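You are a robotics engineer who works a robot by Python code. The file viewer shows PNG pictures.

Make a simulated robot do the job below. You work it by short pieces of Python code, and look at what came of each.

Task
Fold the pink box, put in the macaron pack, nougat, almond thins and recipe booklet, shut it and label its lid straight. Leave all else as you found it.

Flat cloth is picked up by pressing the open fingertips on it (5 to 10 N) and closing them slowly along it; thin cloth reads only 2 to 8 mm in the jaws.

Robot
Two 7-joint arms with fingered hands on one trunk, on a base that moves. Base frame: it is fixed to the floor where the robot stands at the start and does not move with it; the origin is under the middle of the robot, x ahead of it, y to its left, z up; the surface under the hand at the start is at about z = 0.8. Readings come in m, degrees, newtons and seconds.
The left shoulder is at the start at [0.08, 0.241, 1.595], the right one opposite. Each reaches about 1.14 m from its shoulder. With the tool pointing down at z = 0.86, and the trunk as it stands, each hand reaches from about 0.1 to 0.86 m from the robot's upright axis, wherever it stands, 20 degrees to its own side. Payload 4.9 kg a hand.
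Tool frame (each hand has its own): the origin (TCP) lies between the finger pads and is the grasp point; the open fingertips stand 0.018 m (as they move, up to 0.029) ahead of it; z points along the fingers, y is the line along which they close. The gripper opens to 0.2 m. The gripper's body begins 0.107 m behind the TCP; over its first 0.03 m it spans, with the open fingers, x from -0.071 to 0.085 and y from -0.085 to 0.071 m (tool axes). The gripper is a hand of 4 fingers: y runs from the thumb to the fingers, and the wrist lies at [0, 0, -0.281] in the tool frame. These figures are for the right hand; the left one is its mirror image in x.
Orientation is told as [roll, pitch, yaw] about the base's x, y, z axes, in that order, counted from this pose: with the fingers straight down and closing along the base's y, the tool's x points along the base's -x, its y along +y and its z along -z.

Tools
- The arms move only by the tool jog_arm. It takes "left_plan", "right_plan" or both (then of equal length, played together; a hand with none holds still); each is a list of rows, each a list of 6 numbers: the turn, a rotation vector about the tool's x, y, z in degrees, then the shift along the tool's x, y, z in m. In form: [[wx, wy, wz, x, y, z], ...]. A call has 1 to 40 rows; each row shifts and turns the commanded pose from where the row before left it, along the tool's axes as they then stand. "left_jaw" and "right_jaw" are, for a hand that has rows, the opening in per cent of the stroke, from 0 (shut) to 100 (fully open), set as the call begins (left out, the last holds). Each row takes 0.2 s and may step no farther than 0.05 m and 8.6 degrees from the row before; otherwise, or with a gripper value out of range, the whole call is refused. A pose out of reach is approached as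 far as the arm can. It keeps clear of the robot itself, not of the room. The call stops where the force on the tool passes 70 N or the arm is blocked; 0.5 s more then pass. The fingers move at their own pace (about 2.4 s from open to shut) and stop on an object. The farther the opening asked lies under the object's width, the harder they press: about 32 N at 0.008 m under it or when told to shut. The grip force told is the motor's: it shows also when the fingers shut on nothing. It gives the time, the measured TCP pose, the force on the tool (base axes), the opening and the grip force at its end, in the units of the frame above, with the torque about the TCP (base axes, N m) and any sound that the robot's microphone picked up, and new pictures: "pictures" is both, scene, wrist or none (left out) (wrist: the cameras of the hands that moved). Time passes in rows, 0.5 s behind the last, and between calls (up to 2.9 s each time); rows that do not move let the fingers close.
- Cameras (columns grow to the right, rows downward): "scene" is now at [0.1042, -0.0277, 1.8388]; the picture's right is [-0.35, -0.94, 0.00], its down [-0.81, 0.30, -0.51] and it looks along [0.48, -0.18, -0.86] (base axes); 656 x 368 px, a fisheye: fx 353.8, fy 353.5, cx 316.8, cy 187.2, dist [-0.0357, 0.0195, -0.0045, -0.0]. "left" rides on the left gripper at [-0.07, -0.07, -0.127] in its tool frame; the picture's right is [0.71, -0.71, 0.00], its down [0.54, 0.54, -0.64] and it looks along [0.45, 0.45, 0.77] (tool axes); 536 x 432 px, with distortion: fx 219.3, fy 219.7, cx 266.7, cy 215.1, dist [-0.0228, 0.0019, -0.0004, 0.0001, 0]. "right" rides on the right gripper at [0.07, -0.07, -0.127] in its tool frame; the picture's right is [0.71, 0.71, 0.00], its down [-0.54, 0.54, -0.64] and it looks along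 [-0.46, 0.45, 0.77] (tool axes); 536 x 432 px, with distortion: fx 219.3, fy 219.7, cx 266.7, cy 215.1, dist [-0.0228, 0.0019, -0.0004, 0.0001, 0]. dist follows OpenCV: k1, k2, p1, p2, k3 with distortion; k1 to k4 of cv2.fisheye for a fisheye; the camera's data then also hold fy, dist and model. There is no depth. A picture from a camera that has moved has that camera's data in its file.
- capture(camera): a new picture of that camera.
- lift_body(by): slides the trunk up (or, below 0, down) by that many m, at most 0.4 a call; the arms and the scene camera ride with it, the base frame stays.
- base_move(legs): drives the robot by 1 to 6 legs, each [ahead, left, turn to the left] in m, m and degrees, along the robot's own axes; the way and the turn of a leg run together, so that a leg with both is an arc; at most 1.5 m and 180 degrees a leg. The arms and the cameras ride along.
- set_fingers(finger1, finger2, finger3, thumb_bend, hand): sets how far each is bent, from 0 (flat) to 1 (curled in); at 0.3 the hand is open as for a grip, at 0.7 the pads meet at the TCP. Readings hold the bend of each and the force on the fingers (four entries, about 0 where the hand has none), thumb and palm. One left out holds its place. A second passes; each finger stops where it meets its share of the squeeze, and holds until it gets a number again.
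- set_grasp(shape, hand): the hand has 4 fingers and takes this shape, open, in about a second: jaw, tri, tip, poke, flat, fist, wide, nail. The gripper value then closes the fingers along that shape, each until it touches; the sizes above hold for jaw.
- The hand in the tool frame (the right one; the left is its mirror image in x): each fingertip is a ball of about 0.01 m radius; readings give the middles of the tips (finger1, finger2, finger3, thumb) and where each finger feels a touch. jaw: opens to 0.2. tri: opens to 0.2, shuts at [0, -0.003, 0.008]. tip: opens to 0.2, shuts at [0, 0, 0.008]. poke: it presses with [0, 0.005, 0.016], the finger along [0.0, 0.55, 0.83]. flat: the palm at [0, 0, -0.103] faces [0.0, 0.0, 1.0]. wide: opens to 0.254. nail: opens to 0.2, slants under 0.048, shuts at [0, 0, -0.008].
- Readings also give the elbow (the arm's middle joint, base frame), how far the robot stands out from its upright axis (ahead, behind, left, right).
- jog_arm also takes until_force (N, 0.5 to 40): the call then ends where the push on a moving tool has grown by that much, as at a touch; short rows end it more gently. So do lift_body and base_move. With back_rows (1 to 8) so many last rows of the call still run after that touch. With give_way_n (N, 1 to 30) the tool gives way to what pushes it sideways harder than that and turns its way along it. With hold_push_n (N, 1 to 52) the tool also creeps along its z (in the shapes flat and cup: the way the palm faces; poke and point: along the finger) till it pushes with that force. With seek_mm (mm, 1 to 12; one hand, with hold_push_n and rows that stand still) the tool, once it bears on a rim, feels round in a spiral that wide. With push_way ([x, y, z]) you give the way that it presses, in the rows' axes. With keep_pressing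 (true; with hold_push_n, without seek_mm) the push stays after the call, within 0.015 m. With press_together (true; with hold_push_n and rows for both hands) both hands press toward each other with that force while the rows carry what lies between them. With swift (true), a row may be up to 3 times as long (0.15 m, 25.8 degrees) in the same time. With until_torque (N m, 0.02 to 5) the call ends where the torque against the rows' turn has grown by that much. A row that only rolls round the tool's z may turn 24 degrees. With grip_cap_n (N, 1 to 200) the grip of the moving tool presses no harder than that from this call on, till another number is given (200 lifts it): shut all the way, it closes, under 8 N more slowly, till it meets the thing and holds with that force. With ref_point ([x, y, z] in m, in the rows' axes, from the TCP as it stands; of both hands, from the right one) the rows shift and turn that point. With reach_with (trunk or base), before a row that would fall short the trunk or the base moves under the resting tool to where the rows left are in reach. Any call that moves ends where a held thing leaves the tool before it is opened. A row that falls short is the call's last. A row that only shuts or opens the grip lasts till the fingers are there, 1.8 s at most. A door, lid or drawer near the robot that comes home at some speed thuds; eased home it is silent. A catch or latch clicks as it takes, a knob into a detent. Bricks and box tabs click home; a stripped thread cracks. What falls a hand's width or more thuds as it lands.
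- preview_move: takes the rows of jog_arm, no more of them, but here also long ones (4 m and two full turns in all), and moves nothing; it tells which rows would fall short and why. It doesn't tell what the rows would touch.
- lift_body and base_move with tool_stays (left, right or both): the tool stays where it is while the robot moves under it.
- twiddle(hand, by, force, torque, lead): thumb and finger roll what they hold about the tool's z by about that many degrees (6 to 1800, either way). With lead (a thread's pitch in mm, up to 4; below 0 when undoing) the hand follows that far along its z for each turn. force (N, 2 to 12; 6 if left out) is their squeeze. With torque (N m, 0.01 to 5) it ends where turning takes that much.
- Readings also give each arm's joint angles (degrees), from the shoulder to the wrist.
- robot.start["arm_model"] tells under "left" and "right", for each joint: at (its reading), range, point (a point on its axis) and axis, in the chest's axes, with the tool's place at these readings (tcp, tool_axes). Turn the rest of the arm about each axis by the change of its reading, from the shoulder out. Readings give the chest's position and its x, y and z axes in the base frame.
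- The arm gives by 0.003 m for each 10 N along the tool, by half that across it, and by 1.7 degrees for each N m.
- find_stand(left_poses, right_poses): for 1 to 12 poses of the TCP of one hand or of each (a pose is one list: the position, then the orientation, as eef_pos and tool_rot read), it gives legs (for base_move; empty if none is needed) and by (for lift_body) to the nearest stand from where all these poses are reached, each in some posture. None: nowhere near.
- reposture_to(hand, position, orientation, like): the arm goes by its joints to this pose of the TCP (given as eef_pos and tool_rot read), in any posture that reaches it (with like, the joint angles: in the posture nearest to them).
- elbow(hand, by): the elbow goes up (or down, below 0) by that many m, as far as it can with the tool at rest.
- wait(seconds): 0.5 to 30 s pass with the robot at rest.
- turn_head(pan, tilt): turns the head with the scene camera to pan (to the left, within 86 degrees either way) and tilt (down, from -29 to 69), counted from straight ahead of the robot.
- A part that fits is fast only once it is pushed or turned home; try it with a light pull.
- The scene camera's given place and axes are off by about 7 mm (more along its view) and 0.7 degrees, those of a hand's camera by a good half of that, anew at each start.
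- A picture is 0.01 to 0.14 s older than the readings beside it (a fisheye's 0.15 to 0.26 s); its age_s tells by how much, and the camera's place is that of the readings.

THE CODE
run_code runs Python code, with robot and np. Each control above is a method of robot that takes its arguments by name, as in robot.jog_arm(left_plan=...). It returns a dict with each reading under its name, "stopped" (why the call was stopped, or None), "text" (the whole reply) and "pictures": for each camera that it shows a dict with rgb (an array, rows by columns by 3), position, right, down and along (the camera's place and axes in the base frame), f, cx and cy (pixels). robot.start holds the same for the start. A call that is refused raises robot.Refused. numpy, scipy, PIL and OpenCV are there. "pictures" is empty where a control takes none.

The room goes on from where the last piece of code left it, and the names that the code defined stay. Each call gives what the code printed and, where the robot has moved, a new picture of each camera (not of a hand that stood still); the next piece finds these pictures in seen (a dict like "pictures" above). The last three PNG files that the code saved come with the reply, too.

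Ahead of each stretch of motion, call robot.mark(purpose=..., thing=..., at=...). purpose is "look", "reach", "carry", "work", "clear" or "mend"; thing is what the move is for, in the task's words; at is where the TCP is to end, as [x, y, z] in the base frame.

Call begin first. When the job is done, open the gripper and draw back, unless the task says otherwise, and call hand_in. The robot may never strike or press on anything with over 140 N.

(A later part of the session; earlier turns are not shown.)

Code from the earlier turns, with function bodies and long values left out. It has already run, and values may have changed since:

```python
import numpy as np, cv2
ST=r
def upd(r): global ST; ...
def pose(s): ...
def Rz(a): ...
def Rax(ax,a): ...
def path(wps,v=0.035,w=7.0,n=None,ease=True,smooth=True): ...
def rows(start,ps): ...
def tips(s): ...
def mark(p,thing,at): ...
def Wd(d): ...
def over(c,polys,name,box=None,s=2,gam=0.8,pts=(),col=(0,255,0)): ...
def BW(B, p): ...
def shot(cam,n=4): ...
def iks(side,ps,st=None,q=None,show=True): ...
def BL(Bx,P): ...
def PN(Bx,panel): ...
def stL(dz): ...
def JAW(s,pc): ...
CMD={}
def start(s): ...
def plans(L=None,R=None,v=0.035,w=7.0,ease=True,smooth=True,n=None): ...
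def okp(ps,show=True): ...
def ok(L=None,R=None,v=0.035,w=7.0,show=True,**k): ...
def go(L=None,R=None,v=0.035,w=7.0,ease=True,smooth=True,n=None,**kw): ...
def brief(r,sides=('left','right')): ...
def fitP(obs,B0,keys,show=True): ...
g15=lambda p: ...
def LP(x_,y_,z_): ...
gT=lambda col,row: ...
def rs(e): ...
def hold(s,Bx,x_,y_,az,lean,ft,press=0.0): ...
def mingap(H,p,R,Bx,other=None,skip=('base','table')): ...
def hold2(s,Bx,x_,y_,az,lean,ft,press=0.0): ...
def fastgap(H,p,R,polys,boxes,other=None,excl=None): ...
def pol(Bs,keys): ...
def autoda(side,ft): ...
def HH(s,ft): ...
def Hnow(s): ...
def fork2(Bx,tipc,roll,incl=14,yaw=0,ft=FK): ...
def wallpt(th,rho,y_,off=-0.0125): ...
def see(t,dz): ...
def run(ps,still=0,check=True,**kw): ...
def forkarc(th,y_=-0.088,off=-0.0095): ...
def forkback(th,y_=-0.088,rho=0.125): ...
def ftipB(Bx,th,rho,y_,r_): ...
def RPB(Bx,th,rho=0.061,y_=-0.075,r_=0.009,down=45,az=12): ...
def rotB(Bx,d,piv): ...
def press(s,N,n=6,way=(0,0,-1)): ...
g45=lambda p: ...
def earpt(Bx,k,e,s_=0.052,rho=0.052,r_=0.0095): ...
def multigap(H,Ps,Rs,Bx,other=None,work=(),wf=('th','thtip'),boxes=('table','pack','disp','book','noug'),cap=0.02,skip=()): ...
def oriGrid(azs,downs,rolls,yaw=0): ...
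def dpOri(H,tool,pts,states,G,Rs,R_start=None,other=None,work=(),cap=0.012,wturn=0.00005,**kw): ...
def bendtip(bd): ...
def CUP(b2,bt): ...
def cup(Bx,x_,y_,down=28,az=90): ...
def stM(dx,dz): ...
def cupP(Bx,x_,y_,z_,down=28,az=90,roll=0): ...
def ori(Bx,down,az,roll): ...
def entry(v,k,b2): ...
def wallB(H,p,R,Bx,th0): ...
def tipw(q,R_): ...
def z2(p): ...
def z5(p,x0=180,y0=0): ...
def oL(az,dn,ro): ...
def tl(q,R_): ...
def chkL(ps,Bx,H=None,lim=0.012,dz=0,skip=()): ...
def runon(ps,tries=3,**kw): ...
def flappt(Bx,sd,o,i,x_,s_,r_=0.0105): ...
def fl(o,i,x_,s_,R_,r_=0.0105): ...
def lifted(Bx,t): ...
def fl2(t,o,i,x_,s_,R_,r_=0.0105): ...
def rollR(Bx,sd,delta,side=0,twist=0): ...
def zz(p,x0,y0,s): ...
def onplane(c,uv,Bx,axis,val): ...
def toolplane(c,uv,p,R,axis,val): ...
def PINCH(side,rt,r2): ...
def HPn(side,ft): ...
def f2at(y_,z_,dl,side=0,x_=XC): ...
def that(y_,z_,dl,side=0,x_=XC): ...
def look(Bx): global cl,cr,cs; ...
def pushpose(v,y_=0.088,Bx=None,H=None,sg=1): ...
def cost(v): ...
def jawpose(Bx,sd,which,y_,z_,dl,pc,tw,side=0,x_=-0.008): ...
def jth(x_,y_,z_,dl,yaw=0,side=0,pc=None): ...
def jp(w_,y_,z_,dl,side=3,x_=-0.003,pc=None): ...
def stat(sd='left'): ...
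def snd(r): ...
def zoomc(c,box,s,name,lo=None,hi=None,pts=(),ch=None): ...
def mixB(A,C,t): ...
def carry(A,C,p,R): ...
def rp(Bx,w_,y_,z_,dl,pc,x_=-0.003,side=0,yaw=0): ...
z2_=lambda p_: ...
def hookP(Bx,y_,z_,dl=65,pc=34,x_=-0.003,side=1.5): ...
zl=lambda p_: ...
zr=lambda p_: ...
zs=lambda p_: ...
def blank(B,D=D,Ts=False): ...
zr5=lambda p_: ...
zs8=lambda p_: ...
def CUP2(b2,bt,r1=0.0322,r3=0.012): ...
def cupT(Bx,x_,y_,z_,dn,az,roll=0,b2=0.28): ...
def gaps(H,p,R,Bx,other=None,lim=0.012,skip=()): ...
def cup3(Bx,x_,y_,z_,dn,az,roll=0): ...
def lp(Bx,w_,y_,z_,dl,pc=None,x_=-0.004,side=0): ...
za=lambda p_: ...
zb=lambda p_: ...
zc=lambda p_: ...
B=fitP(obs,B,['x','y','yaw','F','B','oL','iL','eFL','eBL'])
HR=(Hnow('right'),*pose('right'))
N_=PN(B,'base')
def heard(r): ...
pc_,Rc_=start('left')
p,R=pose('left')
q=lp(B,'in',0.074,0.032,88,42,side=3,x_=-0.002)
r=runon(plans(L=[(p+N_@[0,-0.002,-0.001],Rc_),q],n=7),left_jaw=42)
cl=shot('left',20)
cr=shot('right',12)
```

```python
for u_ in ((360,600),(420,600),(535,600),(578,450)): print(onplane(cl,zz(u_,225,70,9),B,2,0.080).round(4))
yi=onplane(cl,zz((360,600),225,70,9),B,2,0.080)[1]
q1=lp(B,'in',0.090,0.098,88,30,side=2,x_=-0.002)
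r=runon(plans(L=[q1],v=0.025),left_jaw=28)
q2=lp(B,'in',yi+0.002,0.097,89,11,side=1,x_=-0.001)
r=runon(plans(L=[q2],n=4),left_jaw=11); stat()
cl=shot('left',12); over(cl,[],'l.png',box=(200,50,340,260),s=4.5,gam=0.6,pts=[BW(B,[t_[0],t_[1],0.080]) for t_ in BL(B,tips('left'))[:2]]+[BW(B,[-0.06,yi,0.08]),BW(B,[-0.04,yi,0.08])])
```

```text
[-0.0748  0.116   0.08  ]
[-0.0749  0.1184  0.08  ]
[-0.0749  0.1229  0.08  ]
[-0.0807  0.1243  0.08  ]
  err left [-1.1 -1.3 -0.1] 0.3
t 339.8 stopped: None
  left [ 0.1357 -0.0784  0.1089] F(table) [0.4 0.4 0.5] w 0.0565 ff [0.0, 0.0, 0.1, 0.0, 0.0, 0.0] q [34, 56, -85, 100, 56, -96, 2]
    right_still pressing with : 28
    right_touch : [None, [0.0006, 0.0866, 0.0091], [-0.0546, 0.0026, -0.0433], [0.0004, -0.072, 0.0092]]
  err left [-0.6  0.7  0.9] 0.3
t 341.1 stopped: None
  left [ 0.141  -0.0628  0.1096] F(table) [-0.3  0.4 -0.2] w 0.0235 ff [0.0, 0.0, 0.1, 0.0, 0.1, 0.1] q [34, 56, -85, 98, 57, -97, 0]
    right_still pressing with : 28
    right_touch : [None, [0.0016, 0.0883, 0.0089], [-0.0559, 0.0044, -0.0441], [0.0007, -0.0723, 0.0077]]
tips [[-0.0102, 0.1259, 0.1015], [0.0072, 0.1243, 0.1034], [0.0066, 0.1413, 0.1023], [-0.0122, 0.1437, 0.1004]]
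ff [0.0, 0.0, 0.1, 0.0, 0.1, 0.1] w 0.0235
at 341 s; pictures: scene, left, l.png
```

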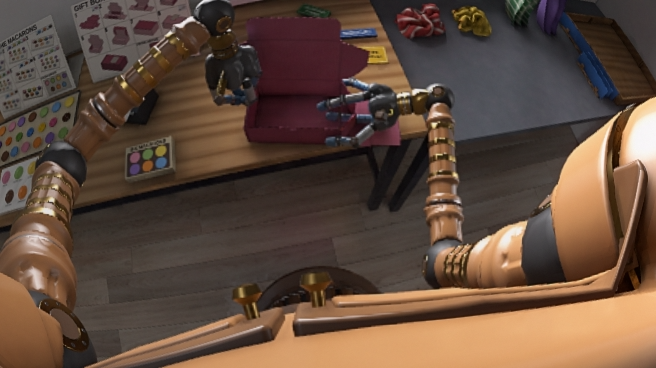

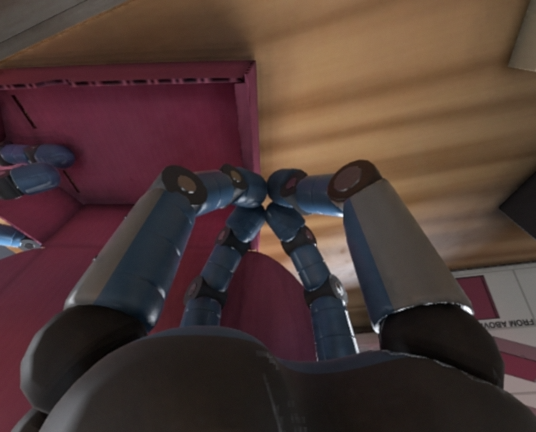

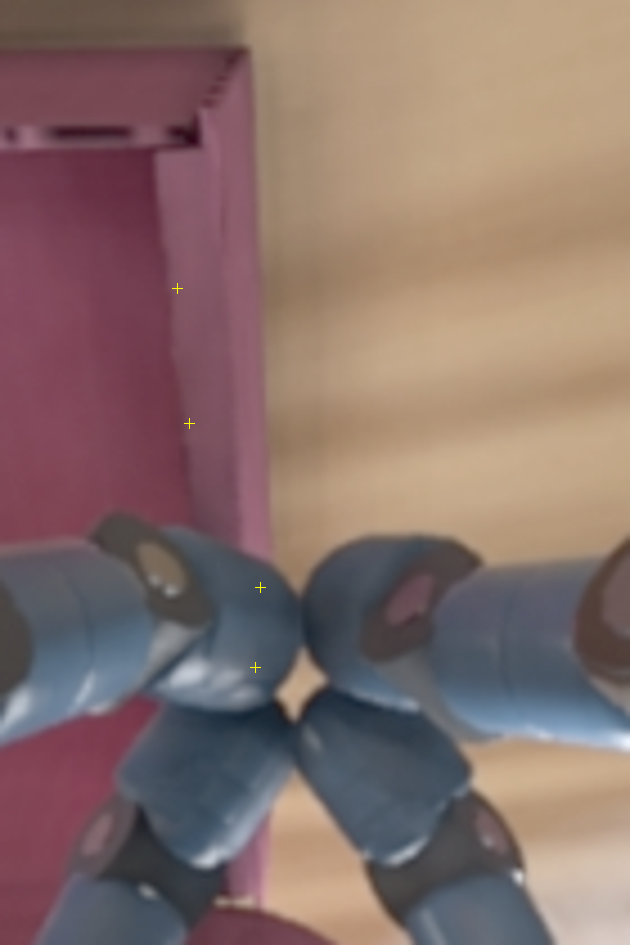

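```python
p,R=pose('left'); tp=BL(B,tips('left'))[:2].mean(0)
r=go(L=[(p+N_@[0,0.1178-tp[1],0.093-tp[2]],R)],n=3,ease=False); stat()
tp=BL(B,tips('left'))[:2].mean(0); p,R=pose('left')
first=rows((p,R),[(p+N_@[0,0.1178-tp[1],-0.002],R)])
r=upd(robot.jog_arm(left_plan=first+[[0.]*6]*8,hold_push_n=50,push_way=[float(v) for v in R.T@np.array([0,0,-1.])])); brief(r,('left',)); stat(); snd(r)
p,R=pose('left'); print([None if t_ is None else BL(B,p+R@np.array(t_)).round(4).tolist() for t_ in ST['left_touch']])
cl=shot('left',20); zoomc(cl,(225,55,305,135),11,'a.png',5,130)
cr=shot('right',12); zoomc(cr,(245,45,345,155),9,'b.png',20,110,ch=0)
```

```text
err left [0.4 0.6 0.9] 0.1
t 342.2 stopped: None
  left [ 0.1396 -0.0692  0.101 ] F(table) [-1.4  1.3  5.9] w 0.022 ff [5.3, 0.4, 0.0, 0.0, 0.0, 0.0] q [33, 56, -85, 97, 57, -97, 0]
    left_touch : [[-0.0151, -0.0066, 0.0165], [0.0065, 0.0181, 0.0184], None, None]
    right_still pressing with : 28
    right_touch : [None, [0.0017, 0.0881, 0.009], [-0.0549, 0.0036, -0.0438], [-0.0002, -0.0717, 0.0078]]
tips [[-0.0157, 0.1151, 0.0906], [0.0126, 0.1127, 0.0898], [0.0135, 0.1419, 0.0886], [-0.017, 0.1422, 0.0875]]
ff [5.3, 0.4, 0.0, 0.0, 0.0, 0.0] w 0.022
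t 344.5 stopped: None
  left [ 0.1364 -0.0682  0.0974] F(table) [-10.9  -3.6  45.2] w 0.0214 ff [47.9, 3.9, 0.0, 0.1, 0.1, 0.0] q [33, 55, -85, 96, 57, -96, -1]
    left_touch : [[-0.0128, -0.0063, 0.0161], [0.0037, 0.0203, 0.0193], None, None]
    right_still pressing with : 28
    right_touch : [None, [0.001, 0.089, 0.0082], [-0.0547, 0.0041, -0.0445], [-0.0009, -0.0708, 0.0086]]
tips [[-0.0163, 0.1171, 0.0874], [0.0094, 0.1109, 0.0864], [0.0102, 0.1419, 0.0847], [-0.0203, 0.1423, 0.0839]]
ff [47.9, 3.9, 0.0, 0.1, 0.1, 0.0] w 0.0214
SOUND: []
[[-0.0184, 0.122, 0.0774], [0.0121, 0.1145, 0.0746], None, None]
at 345 s; pictures: scene, left, a.png, b.png
```

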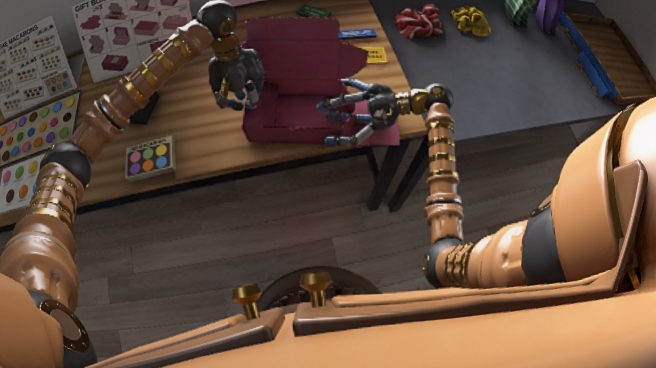

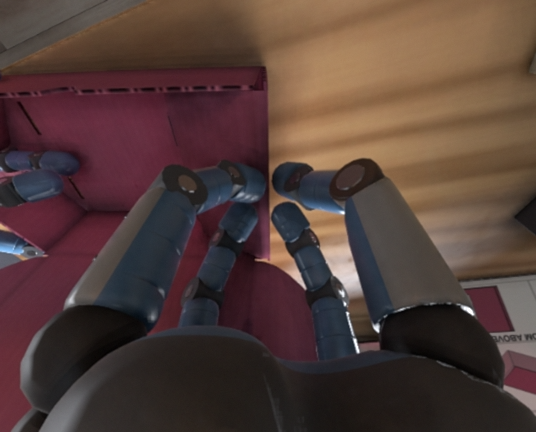

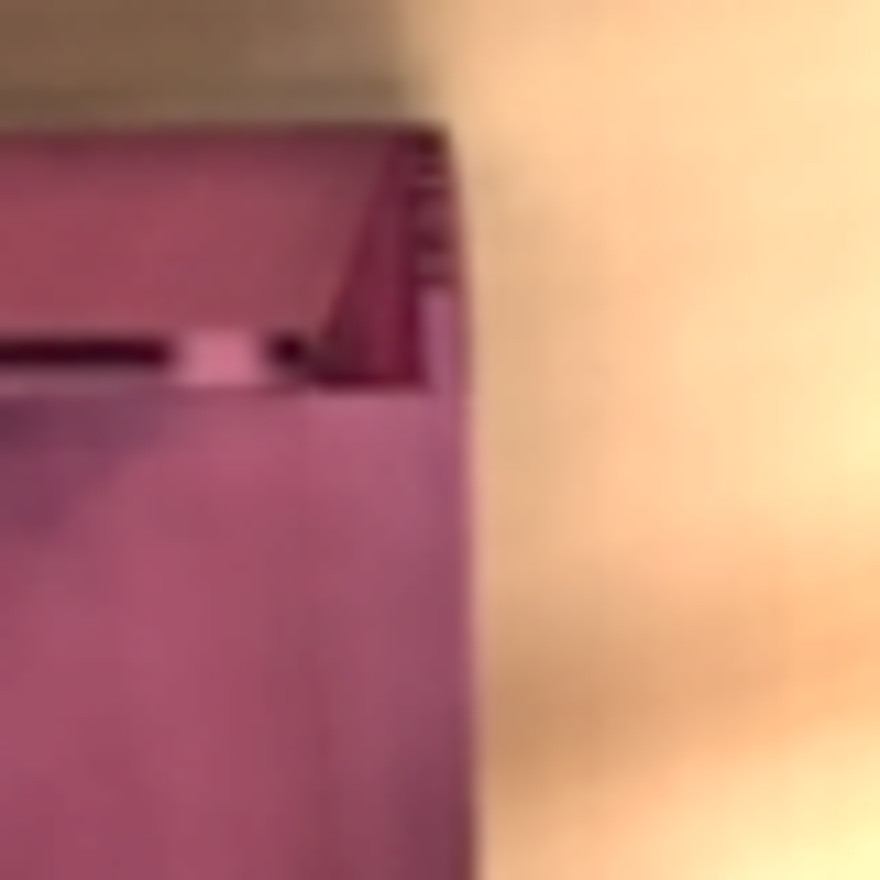

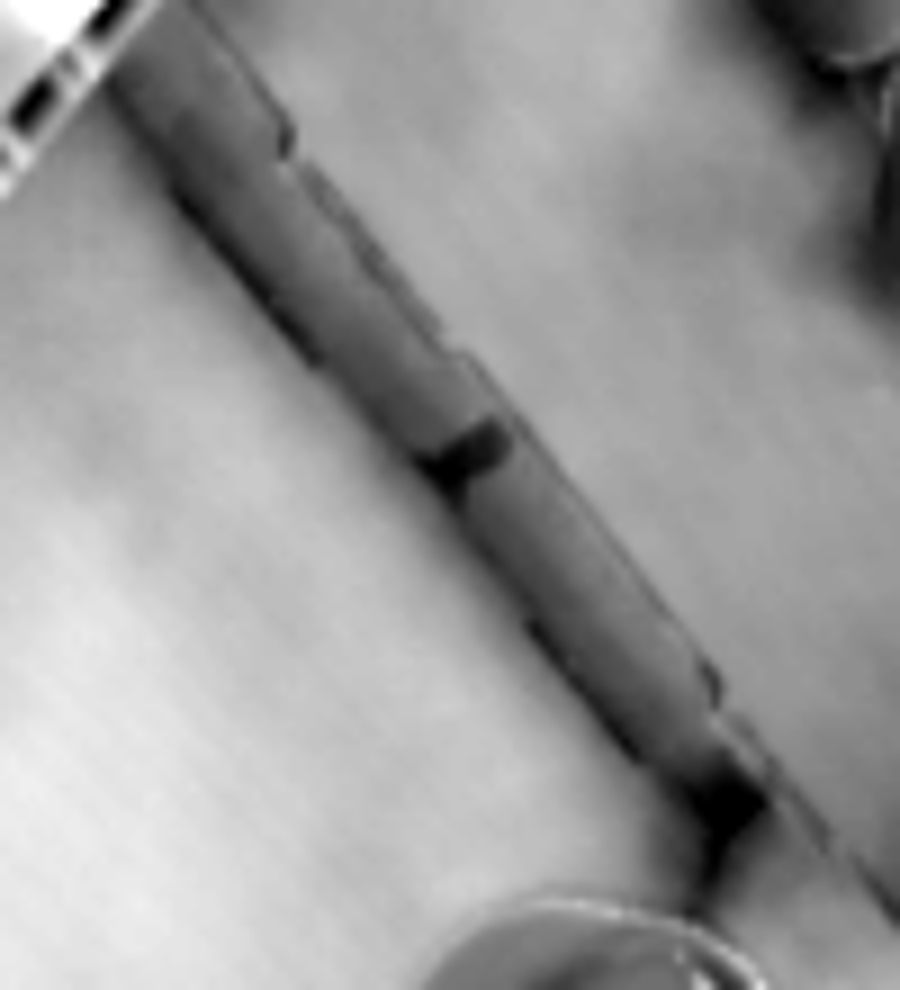

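```python
cl=shot('left',8); cr=shot('right',8); cs=shot('scene',4)
print('bottom corner',onplane(cl,zz((447,128),225,55,11),B,2,0.0).round(4),'top',onplane(cl,zz((460,290),225,55,11),B,2,0.0785).round(4))
print(BL(B,tips('left')).round(4), ST['left_fingertips'])
Bf={**B,'oL':90,'iL':180,'F':92,'B':89,'lid':0,'eFL':90,'eBL':90}
def dual(Bx,sd,sig,lean,x3,ft,y1=0.1065,y3=0.119,z3=0.089):
    "finger 3 on the wall top at x3, finger 1 against the inner face; sig = tilt toward the robot, lean = tilt outward"
    sg=1 if sd=='L' else -1; ft=np.array(ft,float); R0_=rollR(Bx,sd,90-lean,sig); Nn=PN(Bx,'base')
    from scipy.optimize import brentq
    f=lambda tw:((R0_@Rz(tw)@(ft[0]-ft[2]))@Nn)[1]-sg*(y1-y3)
    tw=brentq(f,-40,40); R_=R0_@Rz(tw)
    return (BW(Bx,[x3,sg*y3,z3])-R_@ft[2],R_),tw
def FTL(r1,r3,r=0.04,s='left'):
    k=-1 if s=='left' else 1; return [[k*r1,0,0.008],[0,r,0.008],[-k*r3,0,0.008],[0,-r,0.008]]
for r1,r3 in ((0.04,0.04),(0.045,0.045),(0.05,0.05),(0.07,0.03),(0.08,0.02),(0.085,0.03),(0.075,0.04)):
  for sig in (22,27,32):
    best=None
    for lean in (-8,0,8,16):
      for x3 in np.arange(0.02,0.07,0.004):
        ft=FTL(r1,r3,min(0.045,max(r1,0.04))); P_,tw=dual(Bf,'L',sig,lean,x3,ft); H=HH('left',ft)
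        g_=gaps(H,*P_,Bf,lim=0.02); g_={k:v for k,v in g_.items() if not (k.split(':')[0] in ('oL','tL','iL','eFL','eBL') and k.split(':')[1] in ('f1','f3'))}
        m=min(g_.values()) if g_ else 20
        if best is None or m>best[0]: best=(m,lean,round(x3,3),round(tw),BL(Bf,P_[0]+P_[1]@ft[0]).round(3).tolist(),{k:v for k,v in g_.items() if v<m+3})
    print(r1,r3,sig,best)
```

```text
bottom corner [-0.0807  0.1247  0.    ] top [-0.0821  0.1286  0.0785]
[[-0.0163  0.1171  0.0874]
 [ 0.0094  0.1109  0.0864]
 [ 0.0102  0.1419  0.0847]
 [-0.0203  0.1423  0.0839]] [[-0.015, -0.0011, 0.0063], [-0.001, 0.0213, 0.0076], [0.0213, -0.0002, 0.0082], [-0.0001, -0.0219, 0.0089]]
0.04 0.04 22 (11, 16, np.float64(0.048), -9, [-0.027, 0.107, 0.063], {'F:f1': 11, 'oL:th': 12, 'wL:f3': 11})
0.04 0.04 27 (6, 8, np.float64(0.06), -9, [-0.011, 0.107, 0.055], {'F:f1': 6, 'wL:f3': 6})
0.04 0.04 32 (4, -8, np.float64(0.064), -9, [-0.002, 0.107, 0.046], {'F:f1': 4, 'lid:f3': 6, 'wL:f3': 6})
0.045 0.045 22 (6, 0, np.float64(0.056), -8, [-0.027, 0.107, 0.056], {'F:f1': 6, 'lid:f3': 8, 'wL:f3': 7})
0.045 0.045 27 (2, 16, np.float64(0.064), -8, [-0.017, 0.107, 0.052], {'F:f1': 2, 'wL:f3': 3})
0.045 0.045 32 (-1, -8, np.float64(0.068), -8, [-0.007, 0.107, 0.04], {'F:f1': -1})
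0.05 0.05 22 (3, 8, np.float64(0.06), -7, [-0.033, 0.107, 0.053], {'F:f1': 3, 'wL:f3': 4})
0.05 0.05 27 (-2, 16, np.float64(0.068), -7, [-0.022, 0.107, 0.047], {'F:f1': -2})
0.05 0.05 32 (-8, -8, np.float64(0.068), -7, [-0.015, 0.107, 0.035], {'F:f1': -8})
0.07 0.03 22 (5, 8, np.float64(0.052), -7, [-0.041, 0.107, 0.053], {'F:f1': 5, 'wL:f3': 5})
0.07 0.03 27 (2, 0, np.float64(0.06), -7, [-0.028, 0.107, 0.044], {'F:f1': 2, 'wL:f3': 4})
0.07 0.03 32 (0, -8, np.float64(0.068), -7, [-0.015, 0.107, 0.035], {'F:f1': 0, 'lid:f3': 2, 'wL:f3': 2})
0.08 0.02 22 (5, -8, np.float64(0.052), -7, [-0.039, 0.107, 0.05], {'F:f1': 7, 'lid:f3': 5, 'wL:f3': 5})
0.08 0.02 27 (5, 0, np.float64(0.056), -7, [-0.032, 0.107, 0.044], {'F:f1': 5, 'wL:f3': 6})
0.08 0.02 32 (3, 0, np.float64(0.064), -7, [-0.02, 0.107, 0.036], {'F:f1': 3, 'wL:f3': 4})
0.085 0.03 22 (-1, -8, np.float64(0.056), -6, [-0.049, 0.107, 0.045], {'F:f1': -1})
0.085 0.03 27 (-1, 0, np.float64(0.064), -6, [-0.038, 0.107, 0.037], {'F:f1': -1, 'lid:f3': 1, 'wL:f3': 0})
0.085 0.03 32 (-5, -8, np.float64(0.068), -6, [-0.028, 0.107, 0.027], {'F:f1': -5})
0.075 0.04 22 (-1, 8, np.float64(0.06), -6, [-0.047, 0.107, 0.048], {'F:f1': -1, 'wL:f3': 0})
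0.075 0.04 27 (-4, -8, np.float64(0.068), -6, [-0.033, 0.107, 0.036], {'F:f1': -4})
0.075 0.04 32 (-9, 0, np.float64(0.048), -6, [-0.049, 0.107, 0.028], {'F:f1': -9})
at 345 s; pictures: none, as the robot has not moved
```

```python
d_=Rz(B['yaw'])@[0,-0.002,0]; B['x']+=d_[0]; B['y']+=d_[1]
Bf={**B,'oL':90,'iL':180,'F':92,'B':89,'lid':0,'eFL':90,'eBL':90}
for r1 in (0.025,0.03,0.035,0.04):
  for sig in (30,35,40,46,52):
    best=None
    for lean in (-8,0,8):
      for x3 in np.arange(0.03,0.072,0.003):
        ft=FTL(r1,r1,r1); P_,tw=dual(Bf,'L',sig,lean,x3,ft,y1=0.108,y3=0.1205); H=HH('left',ft)
        g_=gaps(H,*P_,Bf,lim=0.02); g_={k:v for k,v in g_.items() if not (k.split(':')[0] in ('oL','tL','iL','eFL','eBL') and k.split(':')[1] in ('f1','f3'))}
        m=min(g_.values()) if g_ else 20
        if best is None or m>best[0]: best=(m,lean,round(float(x3),3),round(tw),BL(Bf,P_[0]+P_[1]@ft[0]).round(3).tolist(),{k:v for k,v in g_.items() if v<m+3})
    print(r1,sig,best)
ft=FTL(0.035,0.035,0.035); P_,tw=dual(Bf,'L',35,0,0.062,ft,y1=0.108,y3=0.1205); iks('left',[P_])
```

```text
0.025 30 (0, -8, 0.03, -15, [-0.011, 0.108, 0.063], {'oL:th': 0, 'tL:th': 0})
0.025 35 (0, -8, 0.033, -15, [-0.006, 0.108, 0.06], {'F:f1': 1, 'oL:th': 0, 'tL:th': 1})
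0.025 40 (0, -8, 0.039, -15, [0.003, 0.108, 0.057], {'F:f1': 0, 'oL:th': 0, 'tL:th': 2})
0.025 46 (0, -8, 0.048, -15, [0.016, 0.108, 0.053], {'F:f1': 0, 'oL:th': 0})
0.025 52 (0, -8, 0.06, -15, [0.032, 0.108, 0.05], {'F:f1': 0, 'oL:th': 0})
0.03 30 (5, -8, 0.045, -12, [-0.005, 0.108, 0.058], {'F:f1': 6, 'oL:th': 5, 'tL:th': 5})
0.03 35 (5, -8, 0.051, -12, [0.004, 0.108, 0.054], {'F:f1': 6, 'oL:th': 5, 'tL:th': 6})
0.03 40 (5, -8, 0.057, -12, [0.013, 0.108, 0.05], {'F:f1': 6, 'oL:th': 5, 'tL:th': 7})
0.03 46 (4, -8, 0.063, -12, [0.024, 0.108, 0.046], {'F:f1': 4, 'oL:th': 5})
0.03 52 (0, -8, 0.069, -12, [0.034, 0.108, 0.042], {'F:f1': 0, 'lid:f3': 1, 'wL:f3': 1})
0.035 30 (9, -8, 0.06, -10, [0.001, 0.108, 0.053], {'F:f1': 10, 'lid:f3': 9, 'oL:th': 10, 'tL:th': 11, 'wL:f3': 9})
0.035 35 (7, -8, 0.063, -10, [0.008, 0.108, 0.048], {'F:f1': 8, 'lid:f3': 7, 'wL:f3': 7})
0.035 40 (4, -8, 0.066, -10, [0.014, 0.108, 0.043], {'F:f1': 6, 'lid:f3': 4, 'wL:f3': 4})
0.035 46 (1, -8, 0.069, -10, [0.022, 0.108, 0.038], {'F:f1': 2, 'lid:f3': 1, 'wL:f3': 1})
0.035 52 (-6, -8, 0.069, -10, [0.028, 0.108, 0.034], {'F:f1': -6})
0.04 30 (4, -8, 0.063, -9, [-0.005, 0.108, 0.048], {'F:f1': 4})
0.04 35 (2, -8, 0.066, -9, [0.002, 0.108, 0.042], {'F:f1': 2, 'lid:f3': 4, 'wL:f3': 4})
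0.04 40 (1, -8, 0.069, -9, [0.01, 0.108, 0.037], {'F:f1': 1, 'lid:f3': 1, 'wL:f3': 1})
0.04 46 (-4, -8, 0.069, -9, [0.015, 0.108, 0.031], {'F:f1': -4})
0.04 52 (-8, 0, 0.03, -9, [-0.019, 0.108, 0.027], {'F:f1': -8})
left ik [  43.   57. -106.  111.   23.  -71.  -17.] err 0.0
at 345 s; pictures: none, as the robot has not moved
```

```python
p,R=pose('left'); N_=PN(B,'base'); CMD.clear()
piv=tips('left')[:2].mean(0); ax=N_@[1,0,0]
def rollabout(p,R,piv,ax,deg,d=0): Q=Rax(ax,deg); return piv+Q@(p-piv)+d,Q@R
P1=rollabout(p,R,piv,ax,-27,N_@[-0.003,-0.001,0.017]); print(BL(B,P1[0]+np.array(ST['left_fingertips'])@P1[1].T).round(3))
P0=rollabout(p,R,piv,ax,-3,N_@[-0.002,0,0.012])
ps=plans(L=[P0,P1],v=0.008,w=6,ease=False); print(okp(ps))
mark('mend','pink box left inner wall',P1[0])
r=run(ps); stat(); snd(r); CMD.clear()
cl=shot('left',4); over(cl,blank({**B,'oL':90,'iL':120}),'l.png',s=2,gam=0.6)
```

```text
[[-0.019  0.118  0.103]
 [ 0.006  0.112  0.105]
 [ 0.007  0.139  0.089]
 [-0.023  0.139  0.088]]
{'left': 6} ['every row is in reach']
True
  err left [  6.9   3.2 -15.7] 1.6
t 346.2 stopped: None
  left [ 0.1406 -0.0638  0.0921] F(table) [ 3.5  5.3 11.3] w 0.0214 ff [1.0, 12.2, 0.0, 0.0, 0.0, 0.0] q [44, 47, -79, 93, 71, -86, -18]
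    left_touch : [[-0.0199, -0.0041, 0.0204], [0.0062, 0.019, 0.0191], None, None]
    right_still pressing with : 28
    right_touch : [None, [0.0001, 0.0864, 0.0092], [-0.0552, 0.0035, -0.0436], [0.0008, -0.0729, 0.0077]]
tips [[-0.0154, 0.1157, 0.088], [0.0125, 0.1171, 0.088], [0.0132, 0.1441, 0.0741], [-0.0172, 0.1436, 0.0725]]
ff [1.0, 12.2, 0.0, 0.0, 0.0, 0.0] w 0.0214
SOUND: []
at 346 s; pictures: scene, left, l.png
```

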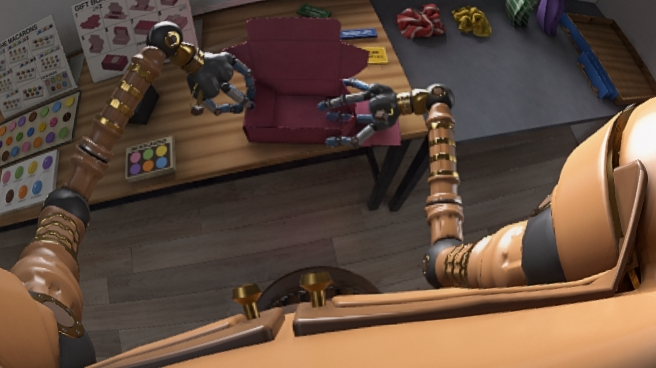

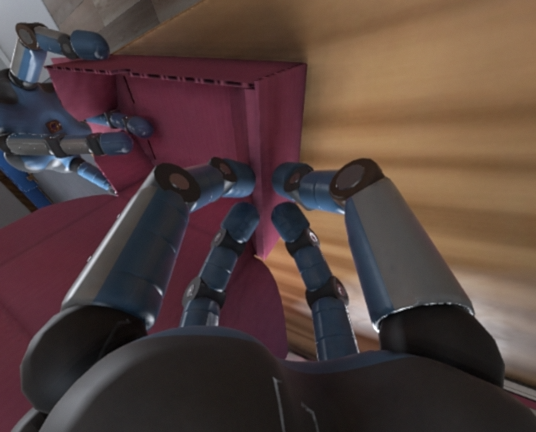

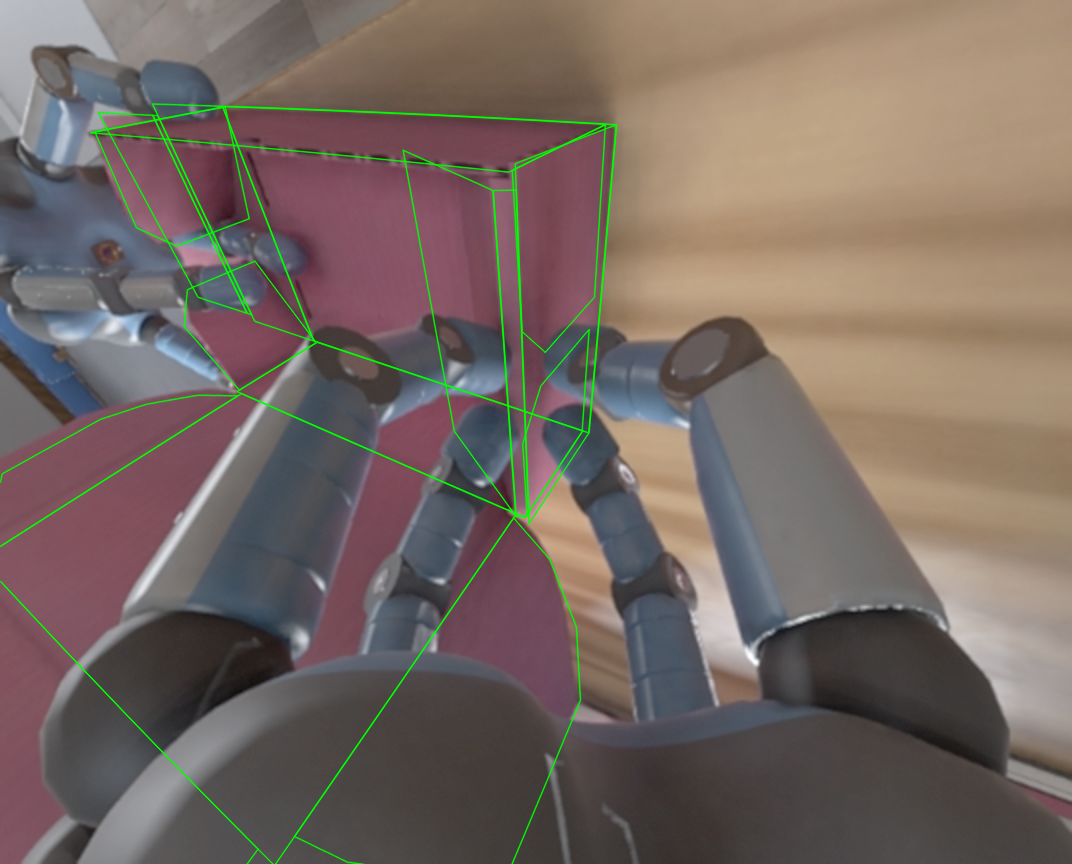

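```python
def estcmd(s):
    p,R=pose(s); F_=np.array(ST.get(s+'_force'),float); CMD[s]=(p-0.00047*F_,R)
estcmd('left'); PC=25
wp=[lp(B,'out',0.142,0.063,62,25,side=1,x_=-0.002),lp(B,'out',0.139,0.053,72,25,side=3,x_=-0.002),lp(B,'out',0.139,0.042,88,25,side=4,x_=0.002),lp(B,'in',0.097,0.043,90,25,side=8,x_=0.008)]
ps=plans(L=wp,v=0.008,w=6); print(okp(ps))
chkL(ps,Bf,H=HH('left',JAW('left',25)),skip=('oL','tL','iL','eFL','eBL'))
r=runon(ps,left_jaw=25); stat(); snd(r)
look({**B,'oL':90,'iL':165})
```

```text
{'left': 9} ['every row is in reach']
True
  err left [-3.4  1.  -1.1] 0.9
t 348.5 stopped: None
  left [ 0.1425 -0.0773  0.0538] F(table) [-1.  -1.3 -0.1] w 0.0497 ff [1.6, 0.0, 0.0, 0.0, 0.0, 0.0] q [35, 52, -89, 98, 47, -91, 0]
    left_touch : [[-0.0308, -0.0082, 0.0125], None, None, None]
    right_still pressing with : 28
    right_touch : [None, [0.0001, 0.0876, 0.009], [-0.0542, 0.0032, -0.0445], [-0.0001, -0.0726, 0.0087]]
tips [[-0.0217, 0.0982, 0.038], [0.0285, 0.0973, 0.0443], [0.0288, 0.146, 0.0454], [-0.0204, 0.1466, 0.0389]]
ff [1.6, 0.0, 0.0, 0.0, 0.0, 0.0] w 0.0497
SOUND: []
at 349 s; pictures: scene, left, c.png, b.png
```

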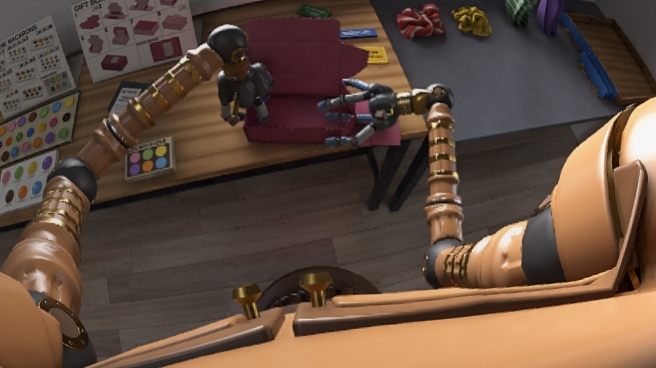

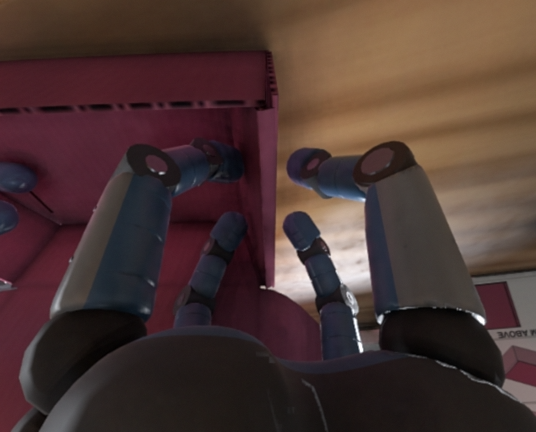

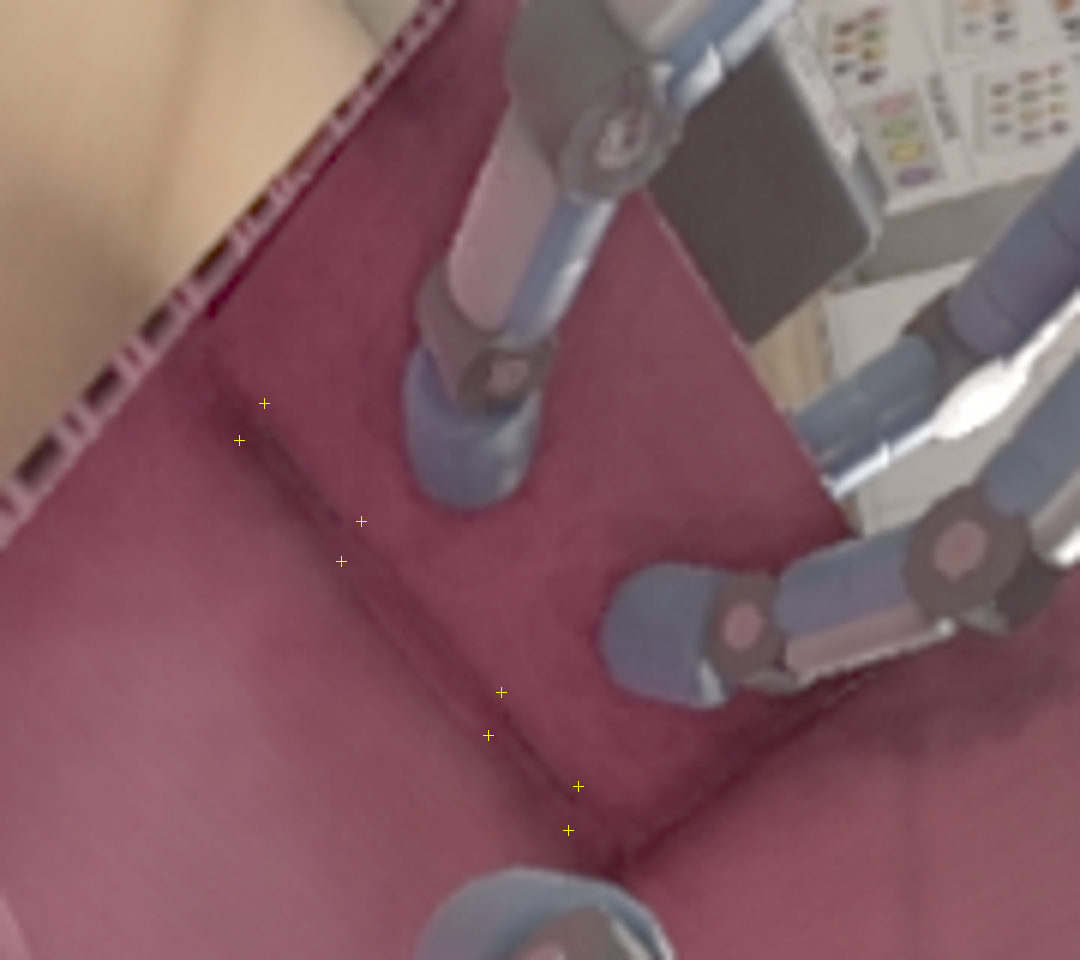

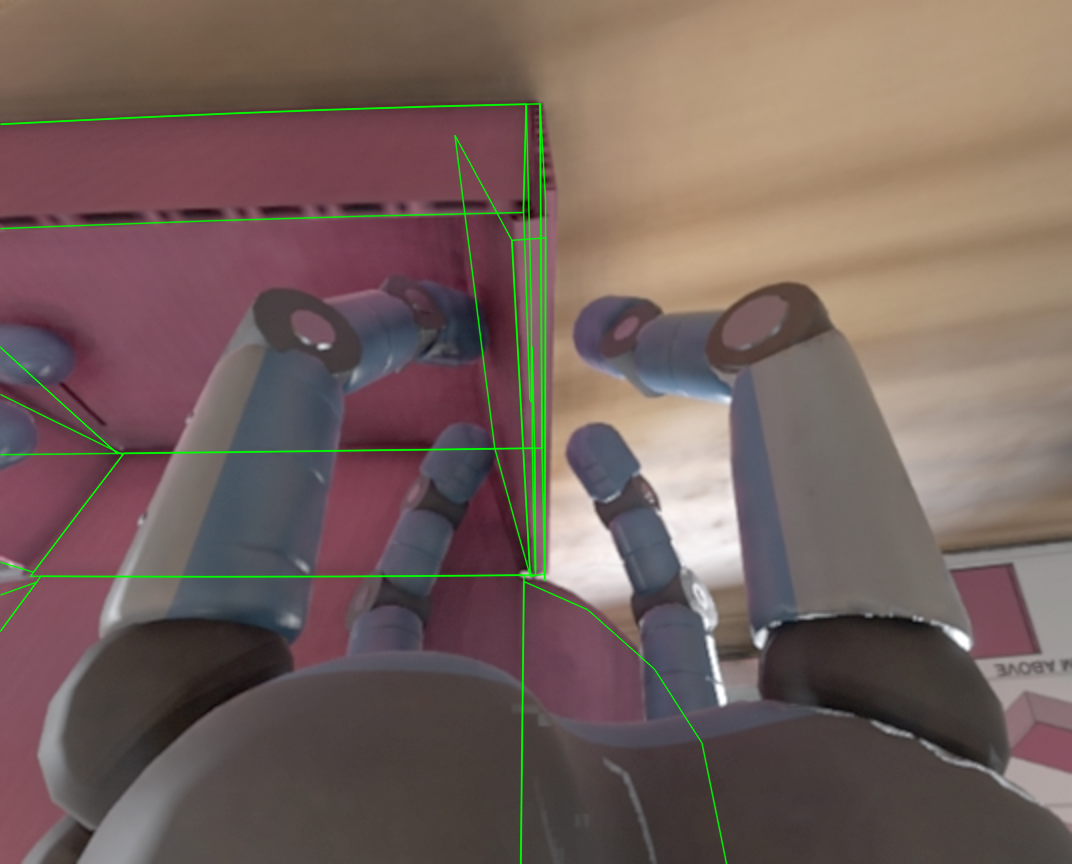

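```python
ft=np.array(FTL(0.035,0.035,0.035)); HJ=HH('left',ft)
def f1p(Bx,sd,x_,y_,z_,sig,tw,lean=0,ft=ft):
    R_=rollR(Bx,sd,90-lean,sig)@Rz(tw); return (BW(Bx,[x_,y_,z_])-R_@ft[0],R_)
wp=[f1p(B,'L',-0.010,0.099,0.050,22,-42,-2),f1p(B,'L',0.002,0.101,0.058,34,-30,-4),f1p(B,'L',0.006,0.103,0.056,35,-13,-4)]
CMD.clear(); ps=plans(L=wp,v=0.010,w=6); print(okp(ps))
for p_,R_ in ps['left']:
    g_=gaps(HJ,p_,R_,{**Bf,'oL':88,'iL':172},HR,lim=0.009); print(BL(B,p_+ft@R_.T)[[0,2]].round(3).tolist(),{k:v for k,v in g_.items() if k[0]!='e'})
```

```text
{'left': 10} ['every row is in reach']
True
[[-0.019, 0.098, 0.041], [0.03, 0.147, 0.05]] {'oL:f3': 6, 'oL:th': 7, 'iL:f1': 4, 'iL:f2': 6}
[[-0.016, 0.098, 0.045], [0.033, 0.147, 0.058]] {'oL:f3': 6, 'oL:th': 8, 'iL:f1': 4, 'iL:f2': 7}
[[-0.012, 0.099, 0.049], [0.036, 0.146, 0.068]] {'oL:f3': 5, 'oL:th': 8, 'tL:f3': 7, 'iL:f1': 4}
[[-0.008, 0.1, 0.052], [0.041, 0.144, 0.077]] {'oL:f3': 3, 'oL:th': 9, 'tL:f3': 3, 'iL:f1': 4}
[[-0.003, 0.101, 0.057], [0.046, 0.141, 0.086]] {'oL:f3': 2, 'oL:th': 9, 'tL:f3': 2, 'iL:f1': 4, 'iL:f3': 8}
[[0.001, 0.101, 0.058], [0.05, 0.137, 0.093]] {'oL:f3': 4, 'oL:th': 8, 'tL:f3': 4, 'iL:f1': 4, 'iL:f3': 8}
[[0.003, 0.102, 0.057], [0.054, 0.132, 0.095]] {'oL:f3': 4, 'oL:th': 7, 'tL:f3': 4, 'iL:f1': 3, 'iL:f3': 6}
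[[0.004, 0.102, 0.057], [0.057, 0.127, 0.095]] {'oL:f3': 4, 'oL:th': 6, 'tL:f3': 4, 'tL:th': 7, 'iL:f1': 2, 'iL:f3': 4}
[[0.006, 0.103, 0.056], [0.06, 0.122, 0.096]] {'oL:f3': 6, 'oL:th': 5, 'tL:f3': 4, 'tL:th': 6, 'iL:f1': 2, 'iL:f3': 4}
[[0.006, 0.103, 0.056], [0.061, 0.119, 0.096]] {'lid:f3': 9, 'oL:f3': 7, 'oL:th': 4, 'tL:f3': 4, 'tL:th': 4, 'iL:f1': 1, 'iL:f3': 4, 'wL:f3': 8}
at 349 s; pictures: scene
```

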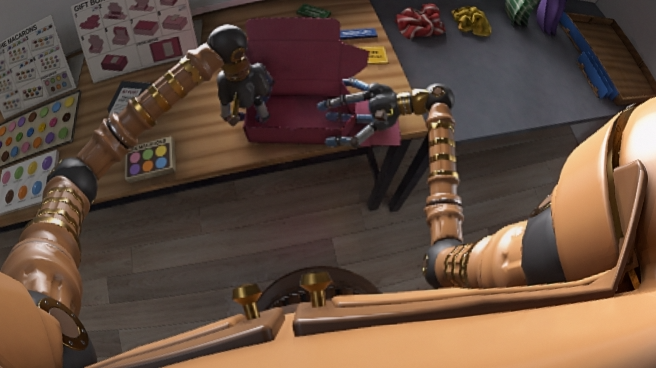

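```python
wp=[f1p(B,'L',-0.010,0.100,0.051,22,-44,-2),f1p(B,'L',0.002,0.103,0.059,34,-33,-4),f1p(B,'L',0.006,0.1055,0.057,35,-12,-4)]
r=runon(plans(L=wp,v=0.010,w=6)); stat(); snd(r)
p,R=pose('left'); print([None if t_ is None else BL(B,p+R@np.array(t_)).round(4).tolist() for t_ in ST['left_touch']])
look({**B,'oL':90,'iL':178})
```

```text
err left [ 0.5 -0.6  1. ] 0.6
t 351.2 stopped: None
  left [ 0.1655 -0.0938  0.0886] F(table) [-1.2 -3.1 -0.5] w 0.0498 ff [3.4, 0.1, 0.9, 0.0, 0.0, 0.0] q [40, 60, -107, 113, 21, -76, -9]
    left_touch : [[-0.0342, -0.0051, 0.0165], None, [0.0622, 0.0013, -0.0027], None]
    right_still pressing with : 28
    right_touch : [None, [0.001, 0.0875, 0.0089], [-0.0536, 0.0023, -0.0445], [-0.0005, -0.0713, 0.0082]]
tips [[0.0068, 0.1049, 0.0583], [0.0417, 0.0785, 0.0798], [0.0613, 0.1207, 0.0976], [0.027, 0.1465, 0.0757]]
ff [3.4, 0.1, 0.9, 0.0, 0.0, 0.0] w 0.0498
SOUND: []
[[0.0113, 0.111, 0.0511], None, [0.0776, 0.1228, 0.1229], None]
at 351 s; pictures: scene, left, c.png, b.png
```

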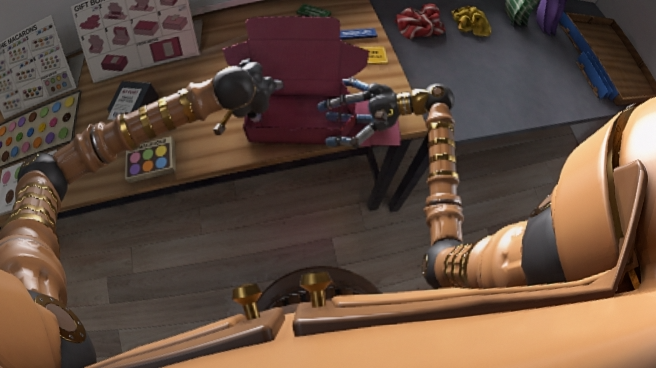

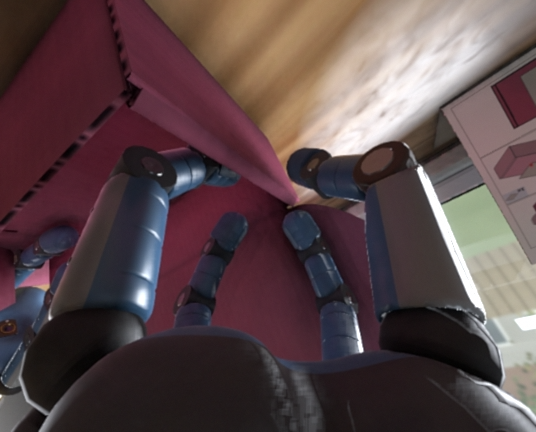

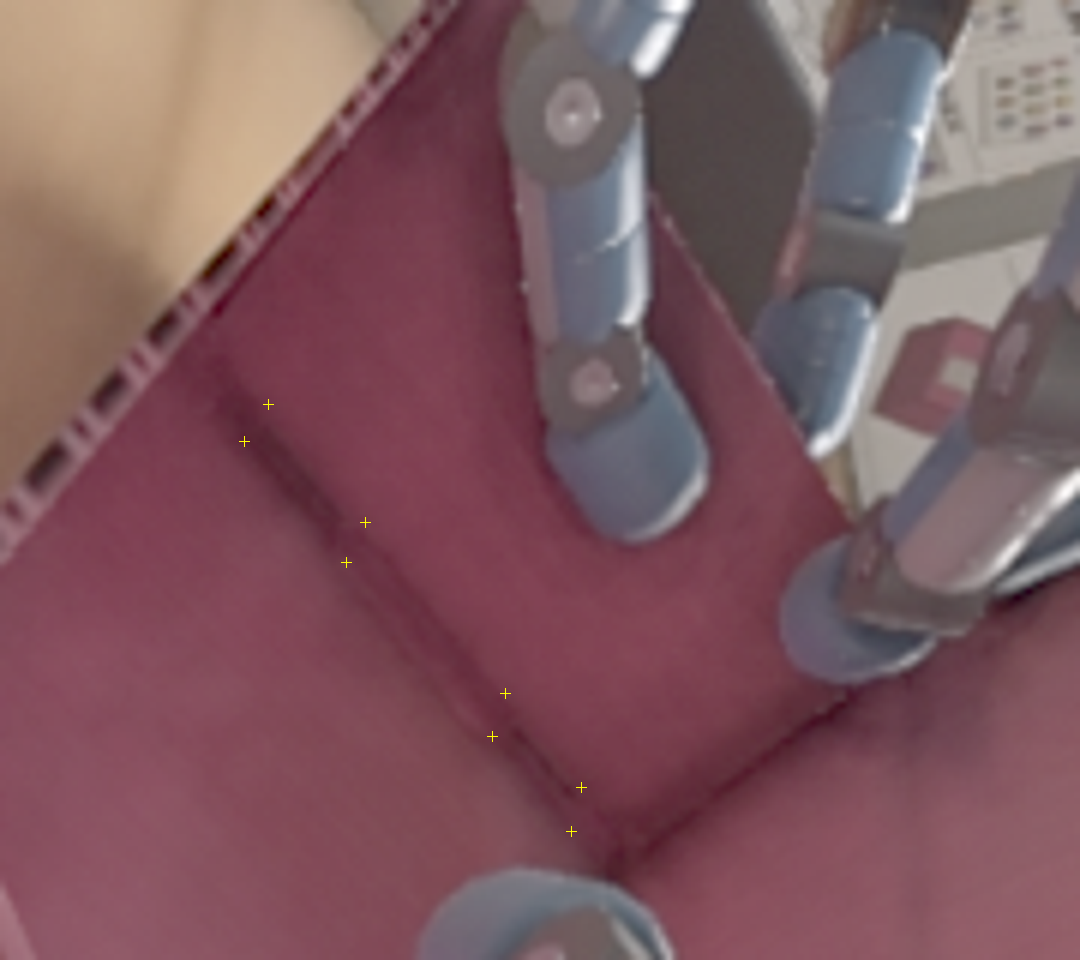

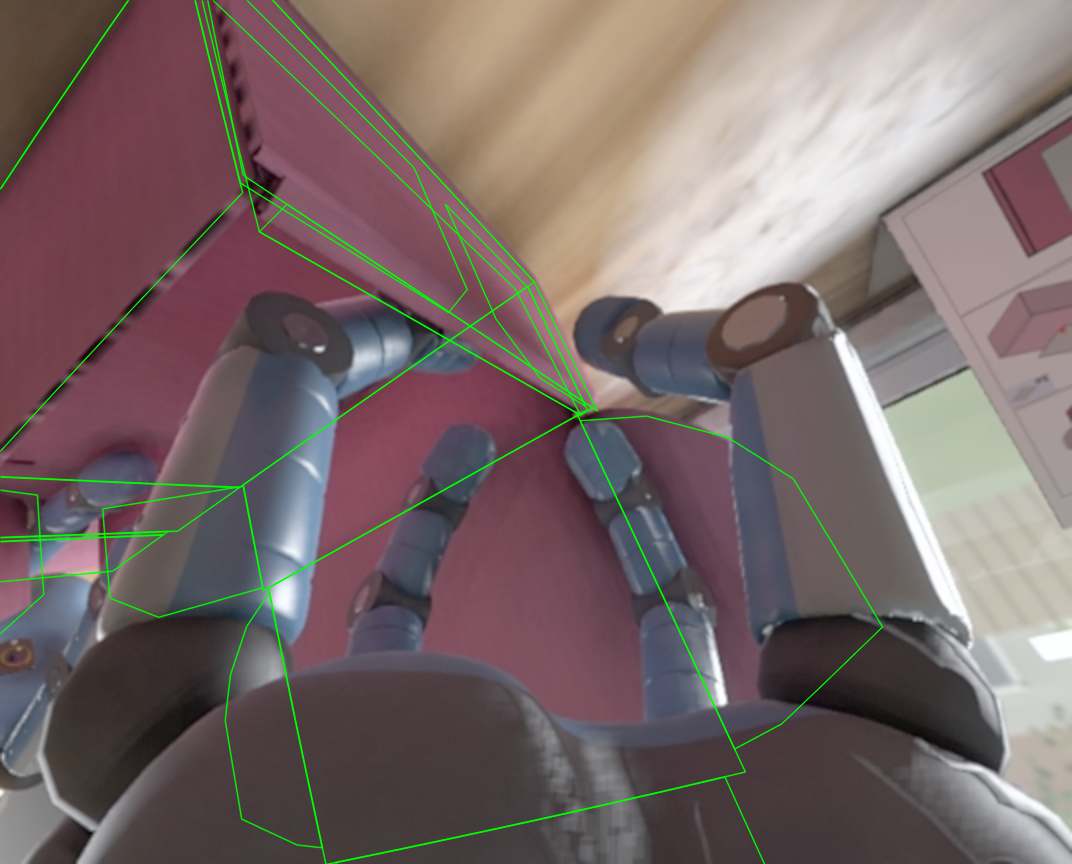

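```python
def rep(r,sd='left'):
    tp=BL(B,tips(sd)); F_=np.array(r[sd+'_force'])@N_; o='right' if sd=='left' else 'left'
    print(r['t'],r['stopped'],'f1',tp[0].round(4),'f3',tp[2].round(4),'F',F_.round(1),ST[sd+'_finger forces'][:5],'other',(np.array(r[o+'_force'])@N_).round(1),heard(r))
def stepTo(P_,n=2,sd='left',**kw):
    p,R=start(sd); r=upd(robot.jog_arm(**{sd+'_plan':rows((p,R),path([(p,R),P_],n=n,ease=False))},**kw)); CMD[sd]=P_; rep(r,sd); return r
estcmd('left')
mark('work','pink box left inner wall',pose('left')[0])
for y1 in (0.110,0.114,0.118,0.122):
    P_,tw=dual(B,'L',35,-4,0.058,ft,y1=y1,y3=0.122,z3=0.0925)
    r=stepTo(P_)
    if heard(r) or ST['left_finger forces'][0]>13: break
look({**B,'oL':90,'iL':178}); cr=shot('right',12); zoomc(cr,(245,45,345,155),9,'a.png',20,110,ch=0)
```

```text
352.1 None f1 [0.0071 0.1071 0.0559] f3 [0.061  0.1207 0.0935] F [ 0.9 -4.2  3.1] [4.1, 0.0, 0.1, 0.1, 0.0] other [-3.   7.3 28.9] []
353.0 None f1 [0.0061 0.1086 0.0549] f3 [0.0605 0.1189 0.0931] F [ 2.6 -5.7  3. ] [6.4, 0.0, 0.0, 0.1, 0.1] other [-3.1  7.3 28.8] []
353.9 None f1 [0.0037 0.1082 0.0545] f3 [0.0598 0.1156 0.0939] F [ 4.8 -9.1  3.9] [9.5, 0.0, 0.0, 0.0, 0.0] other [-3.1  7.9 29.5] []
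354.8 None f1 [0.0031 0.1083 0.0523] f3 [0.0595 0.113  0.093 ] F [  5.6 -15.6   1.8] [15.5, 0.0, 0.3, 0.0, 0.0] other [-2.4  9.9 29.7] []
at 355 s; pictures: scene, left, c.png, b.png, a.png
```

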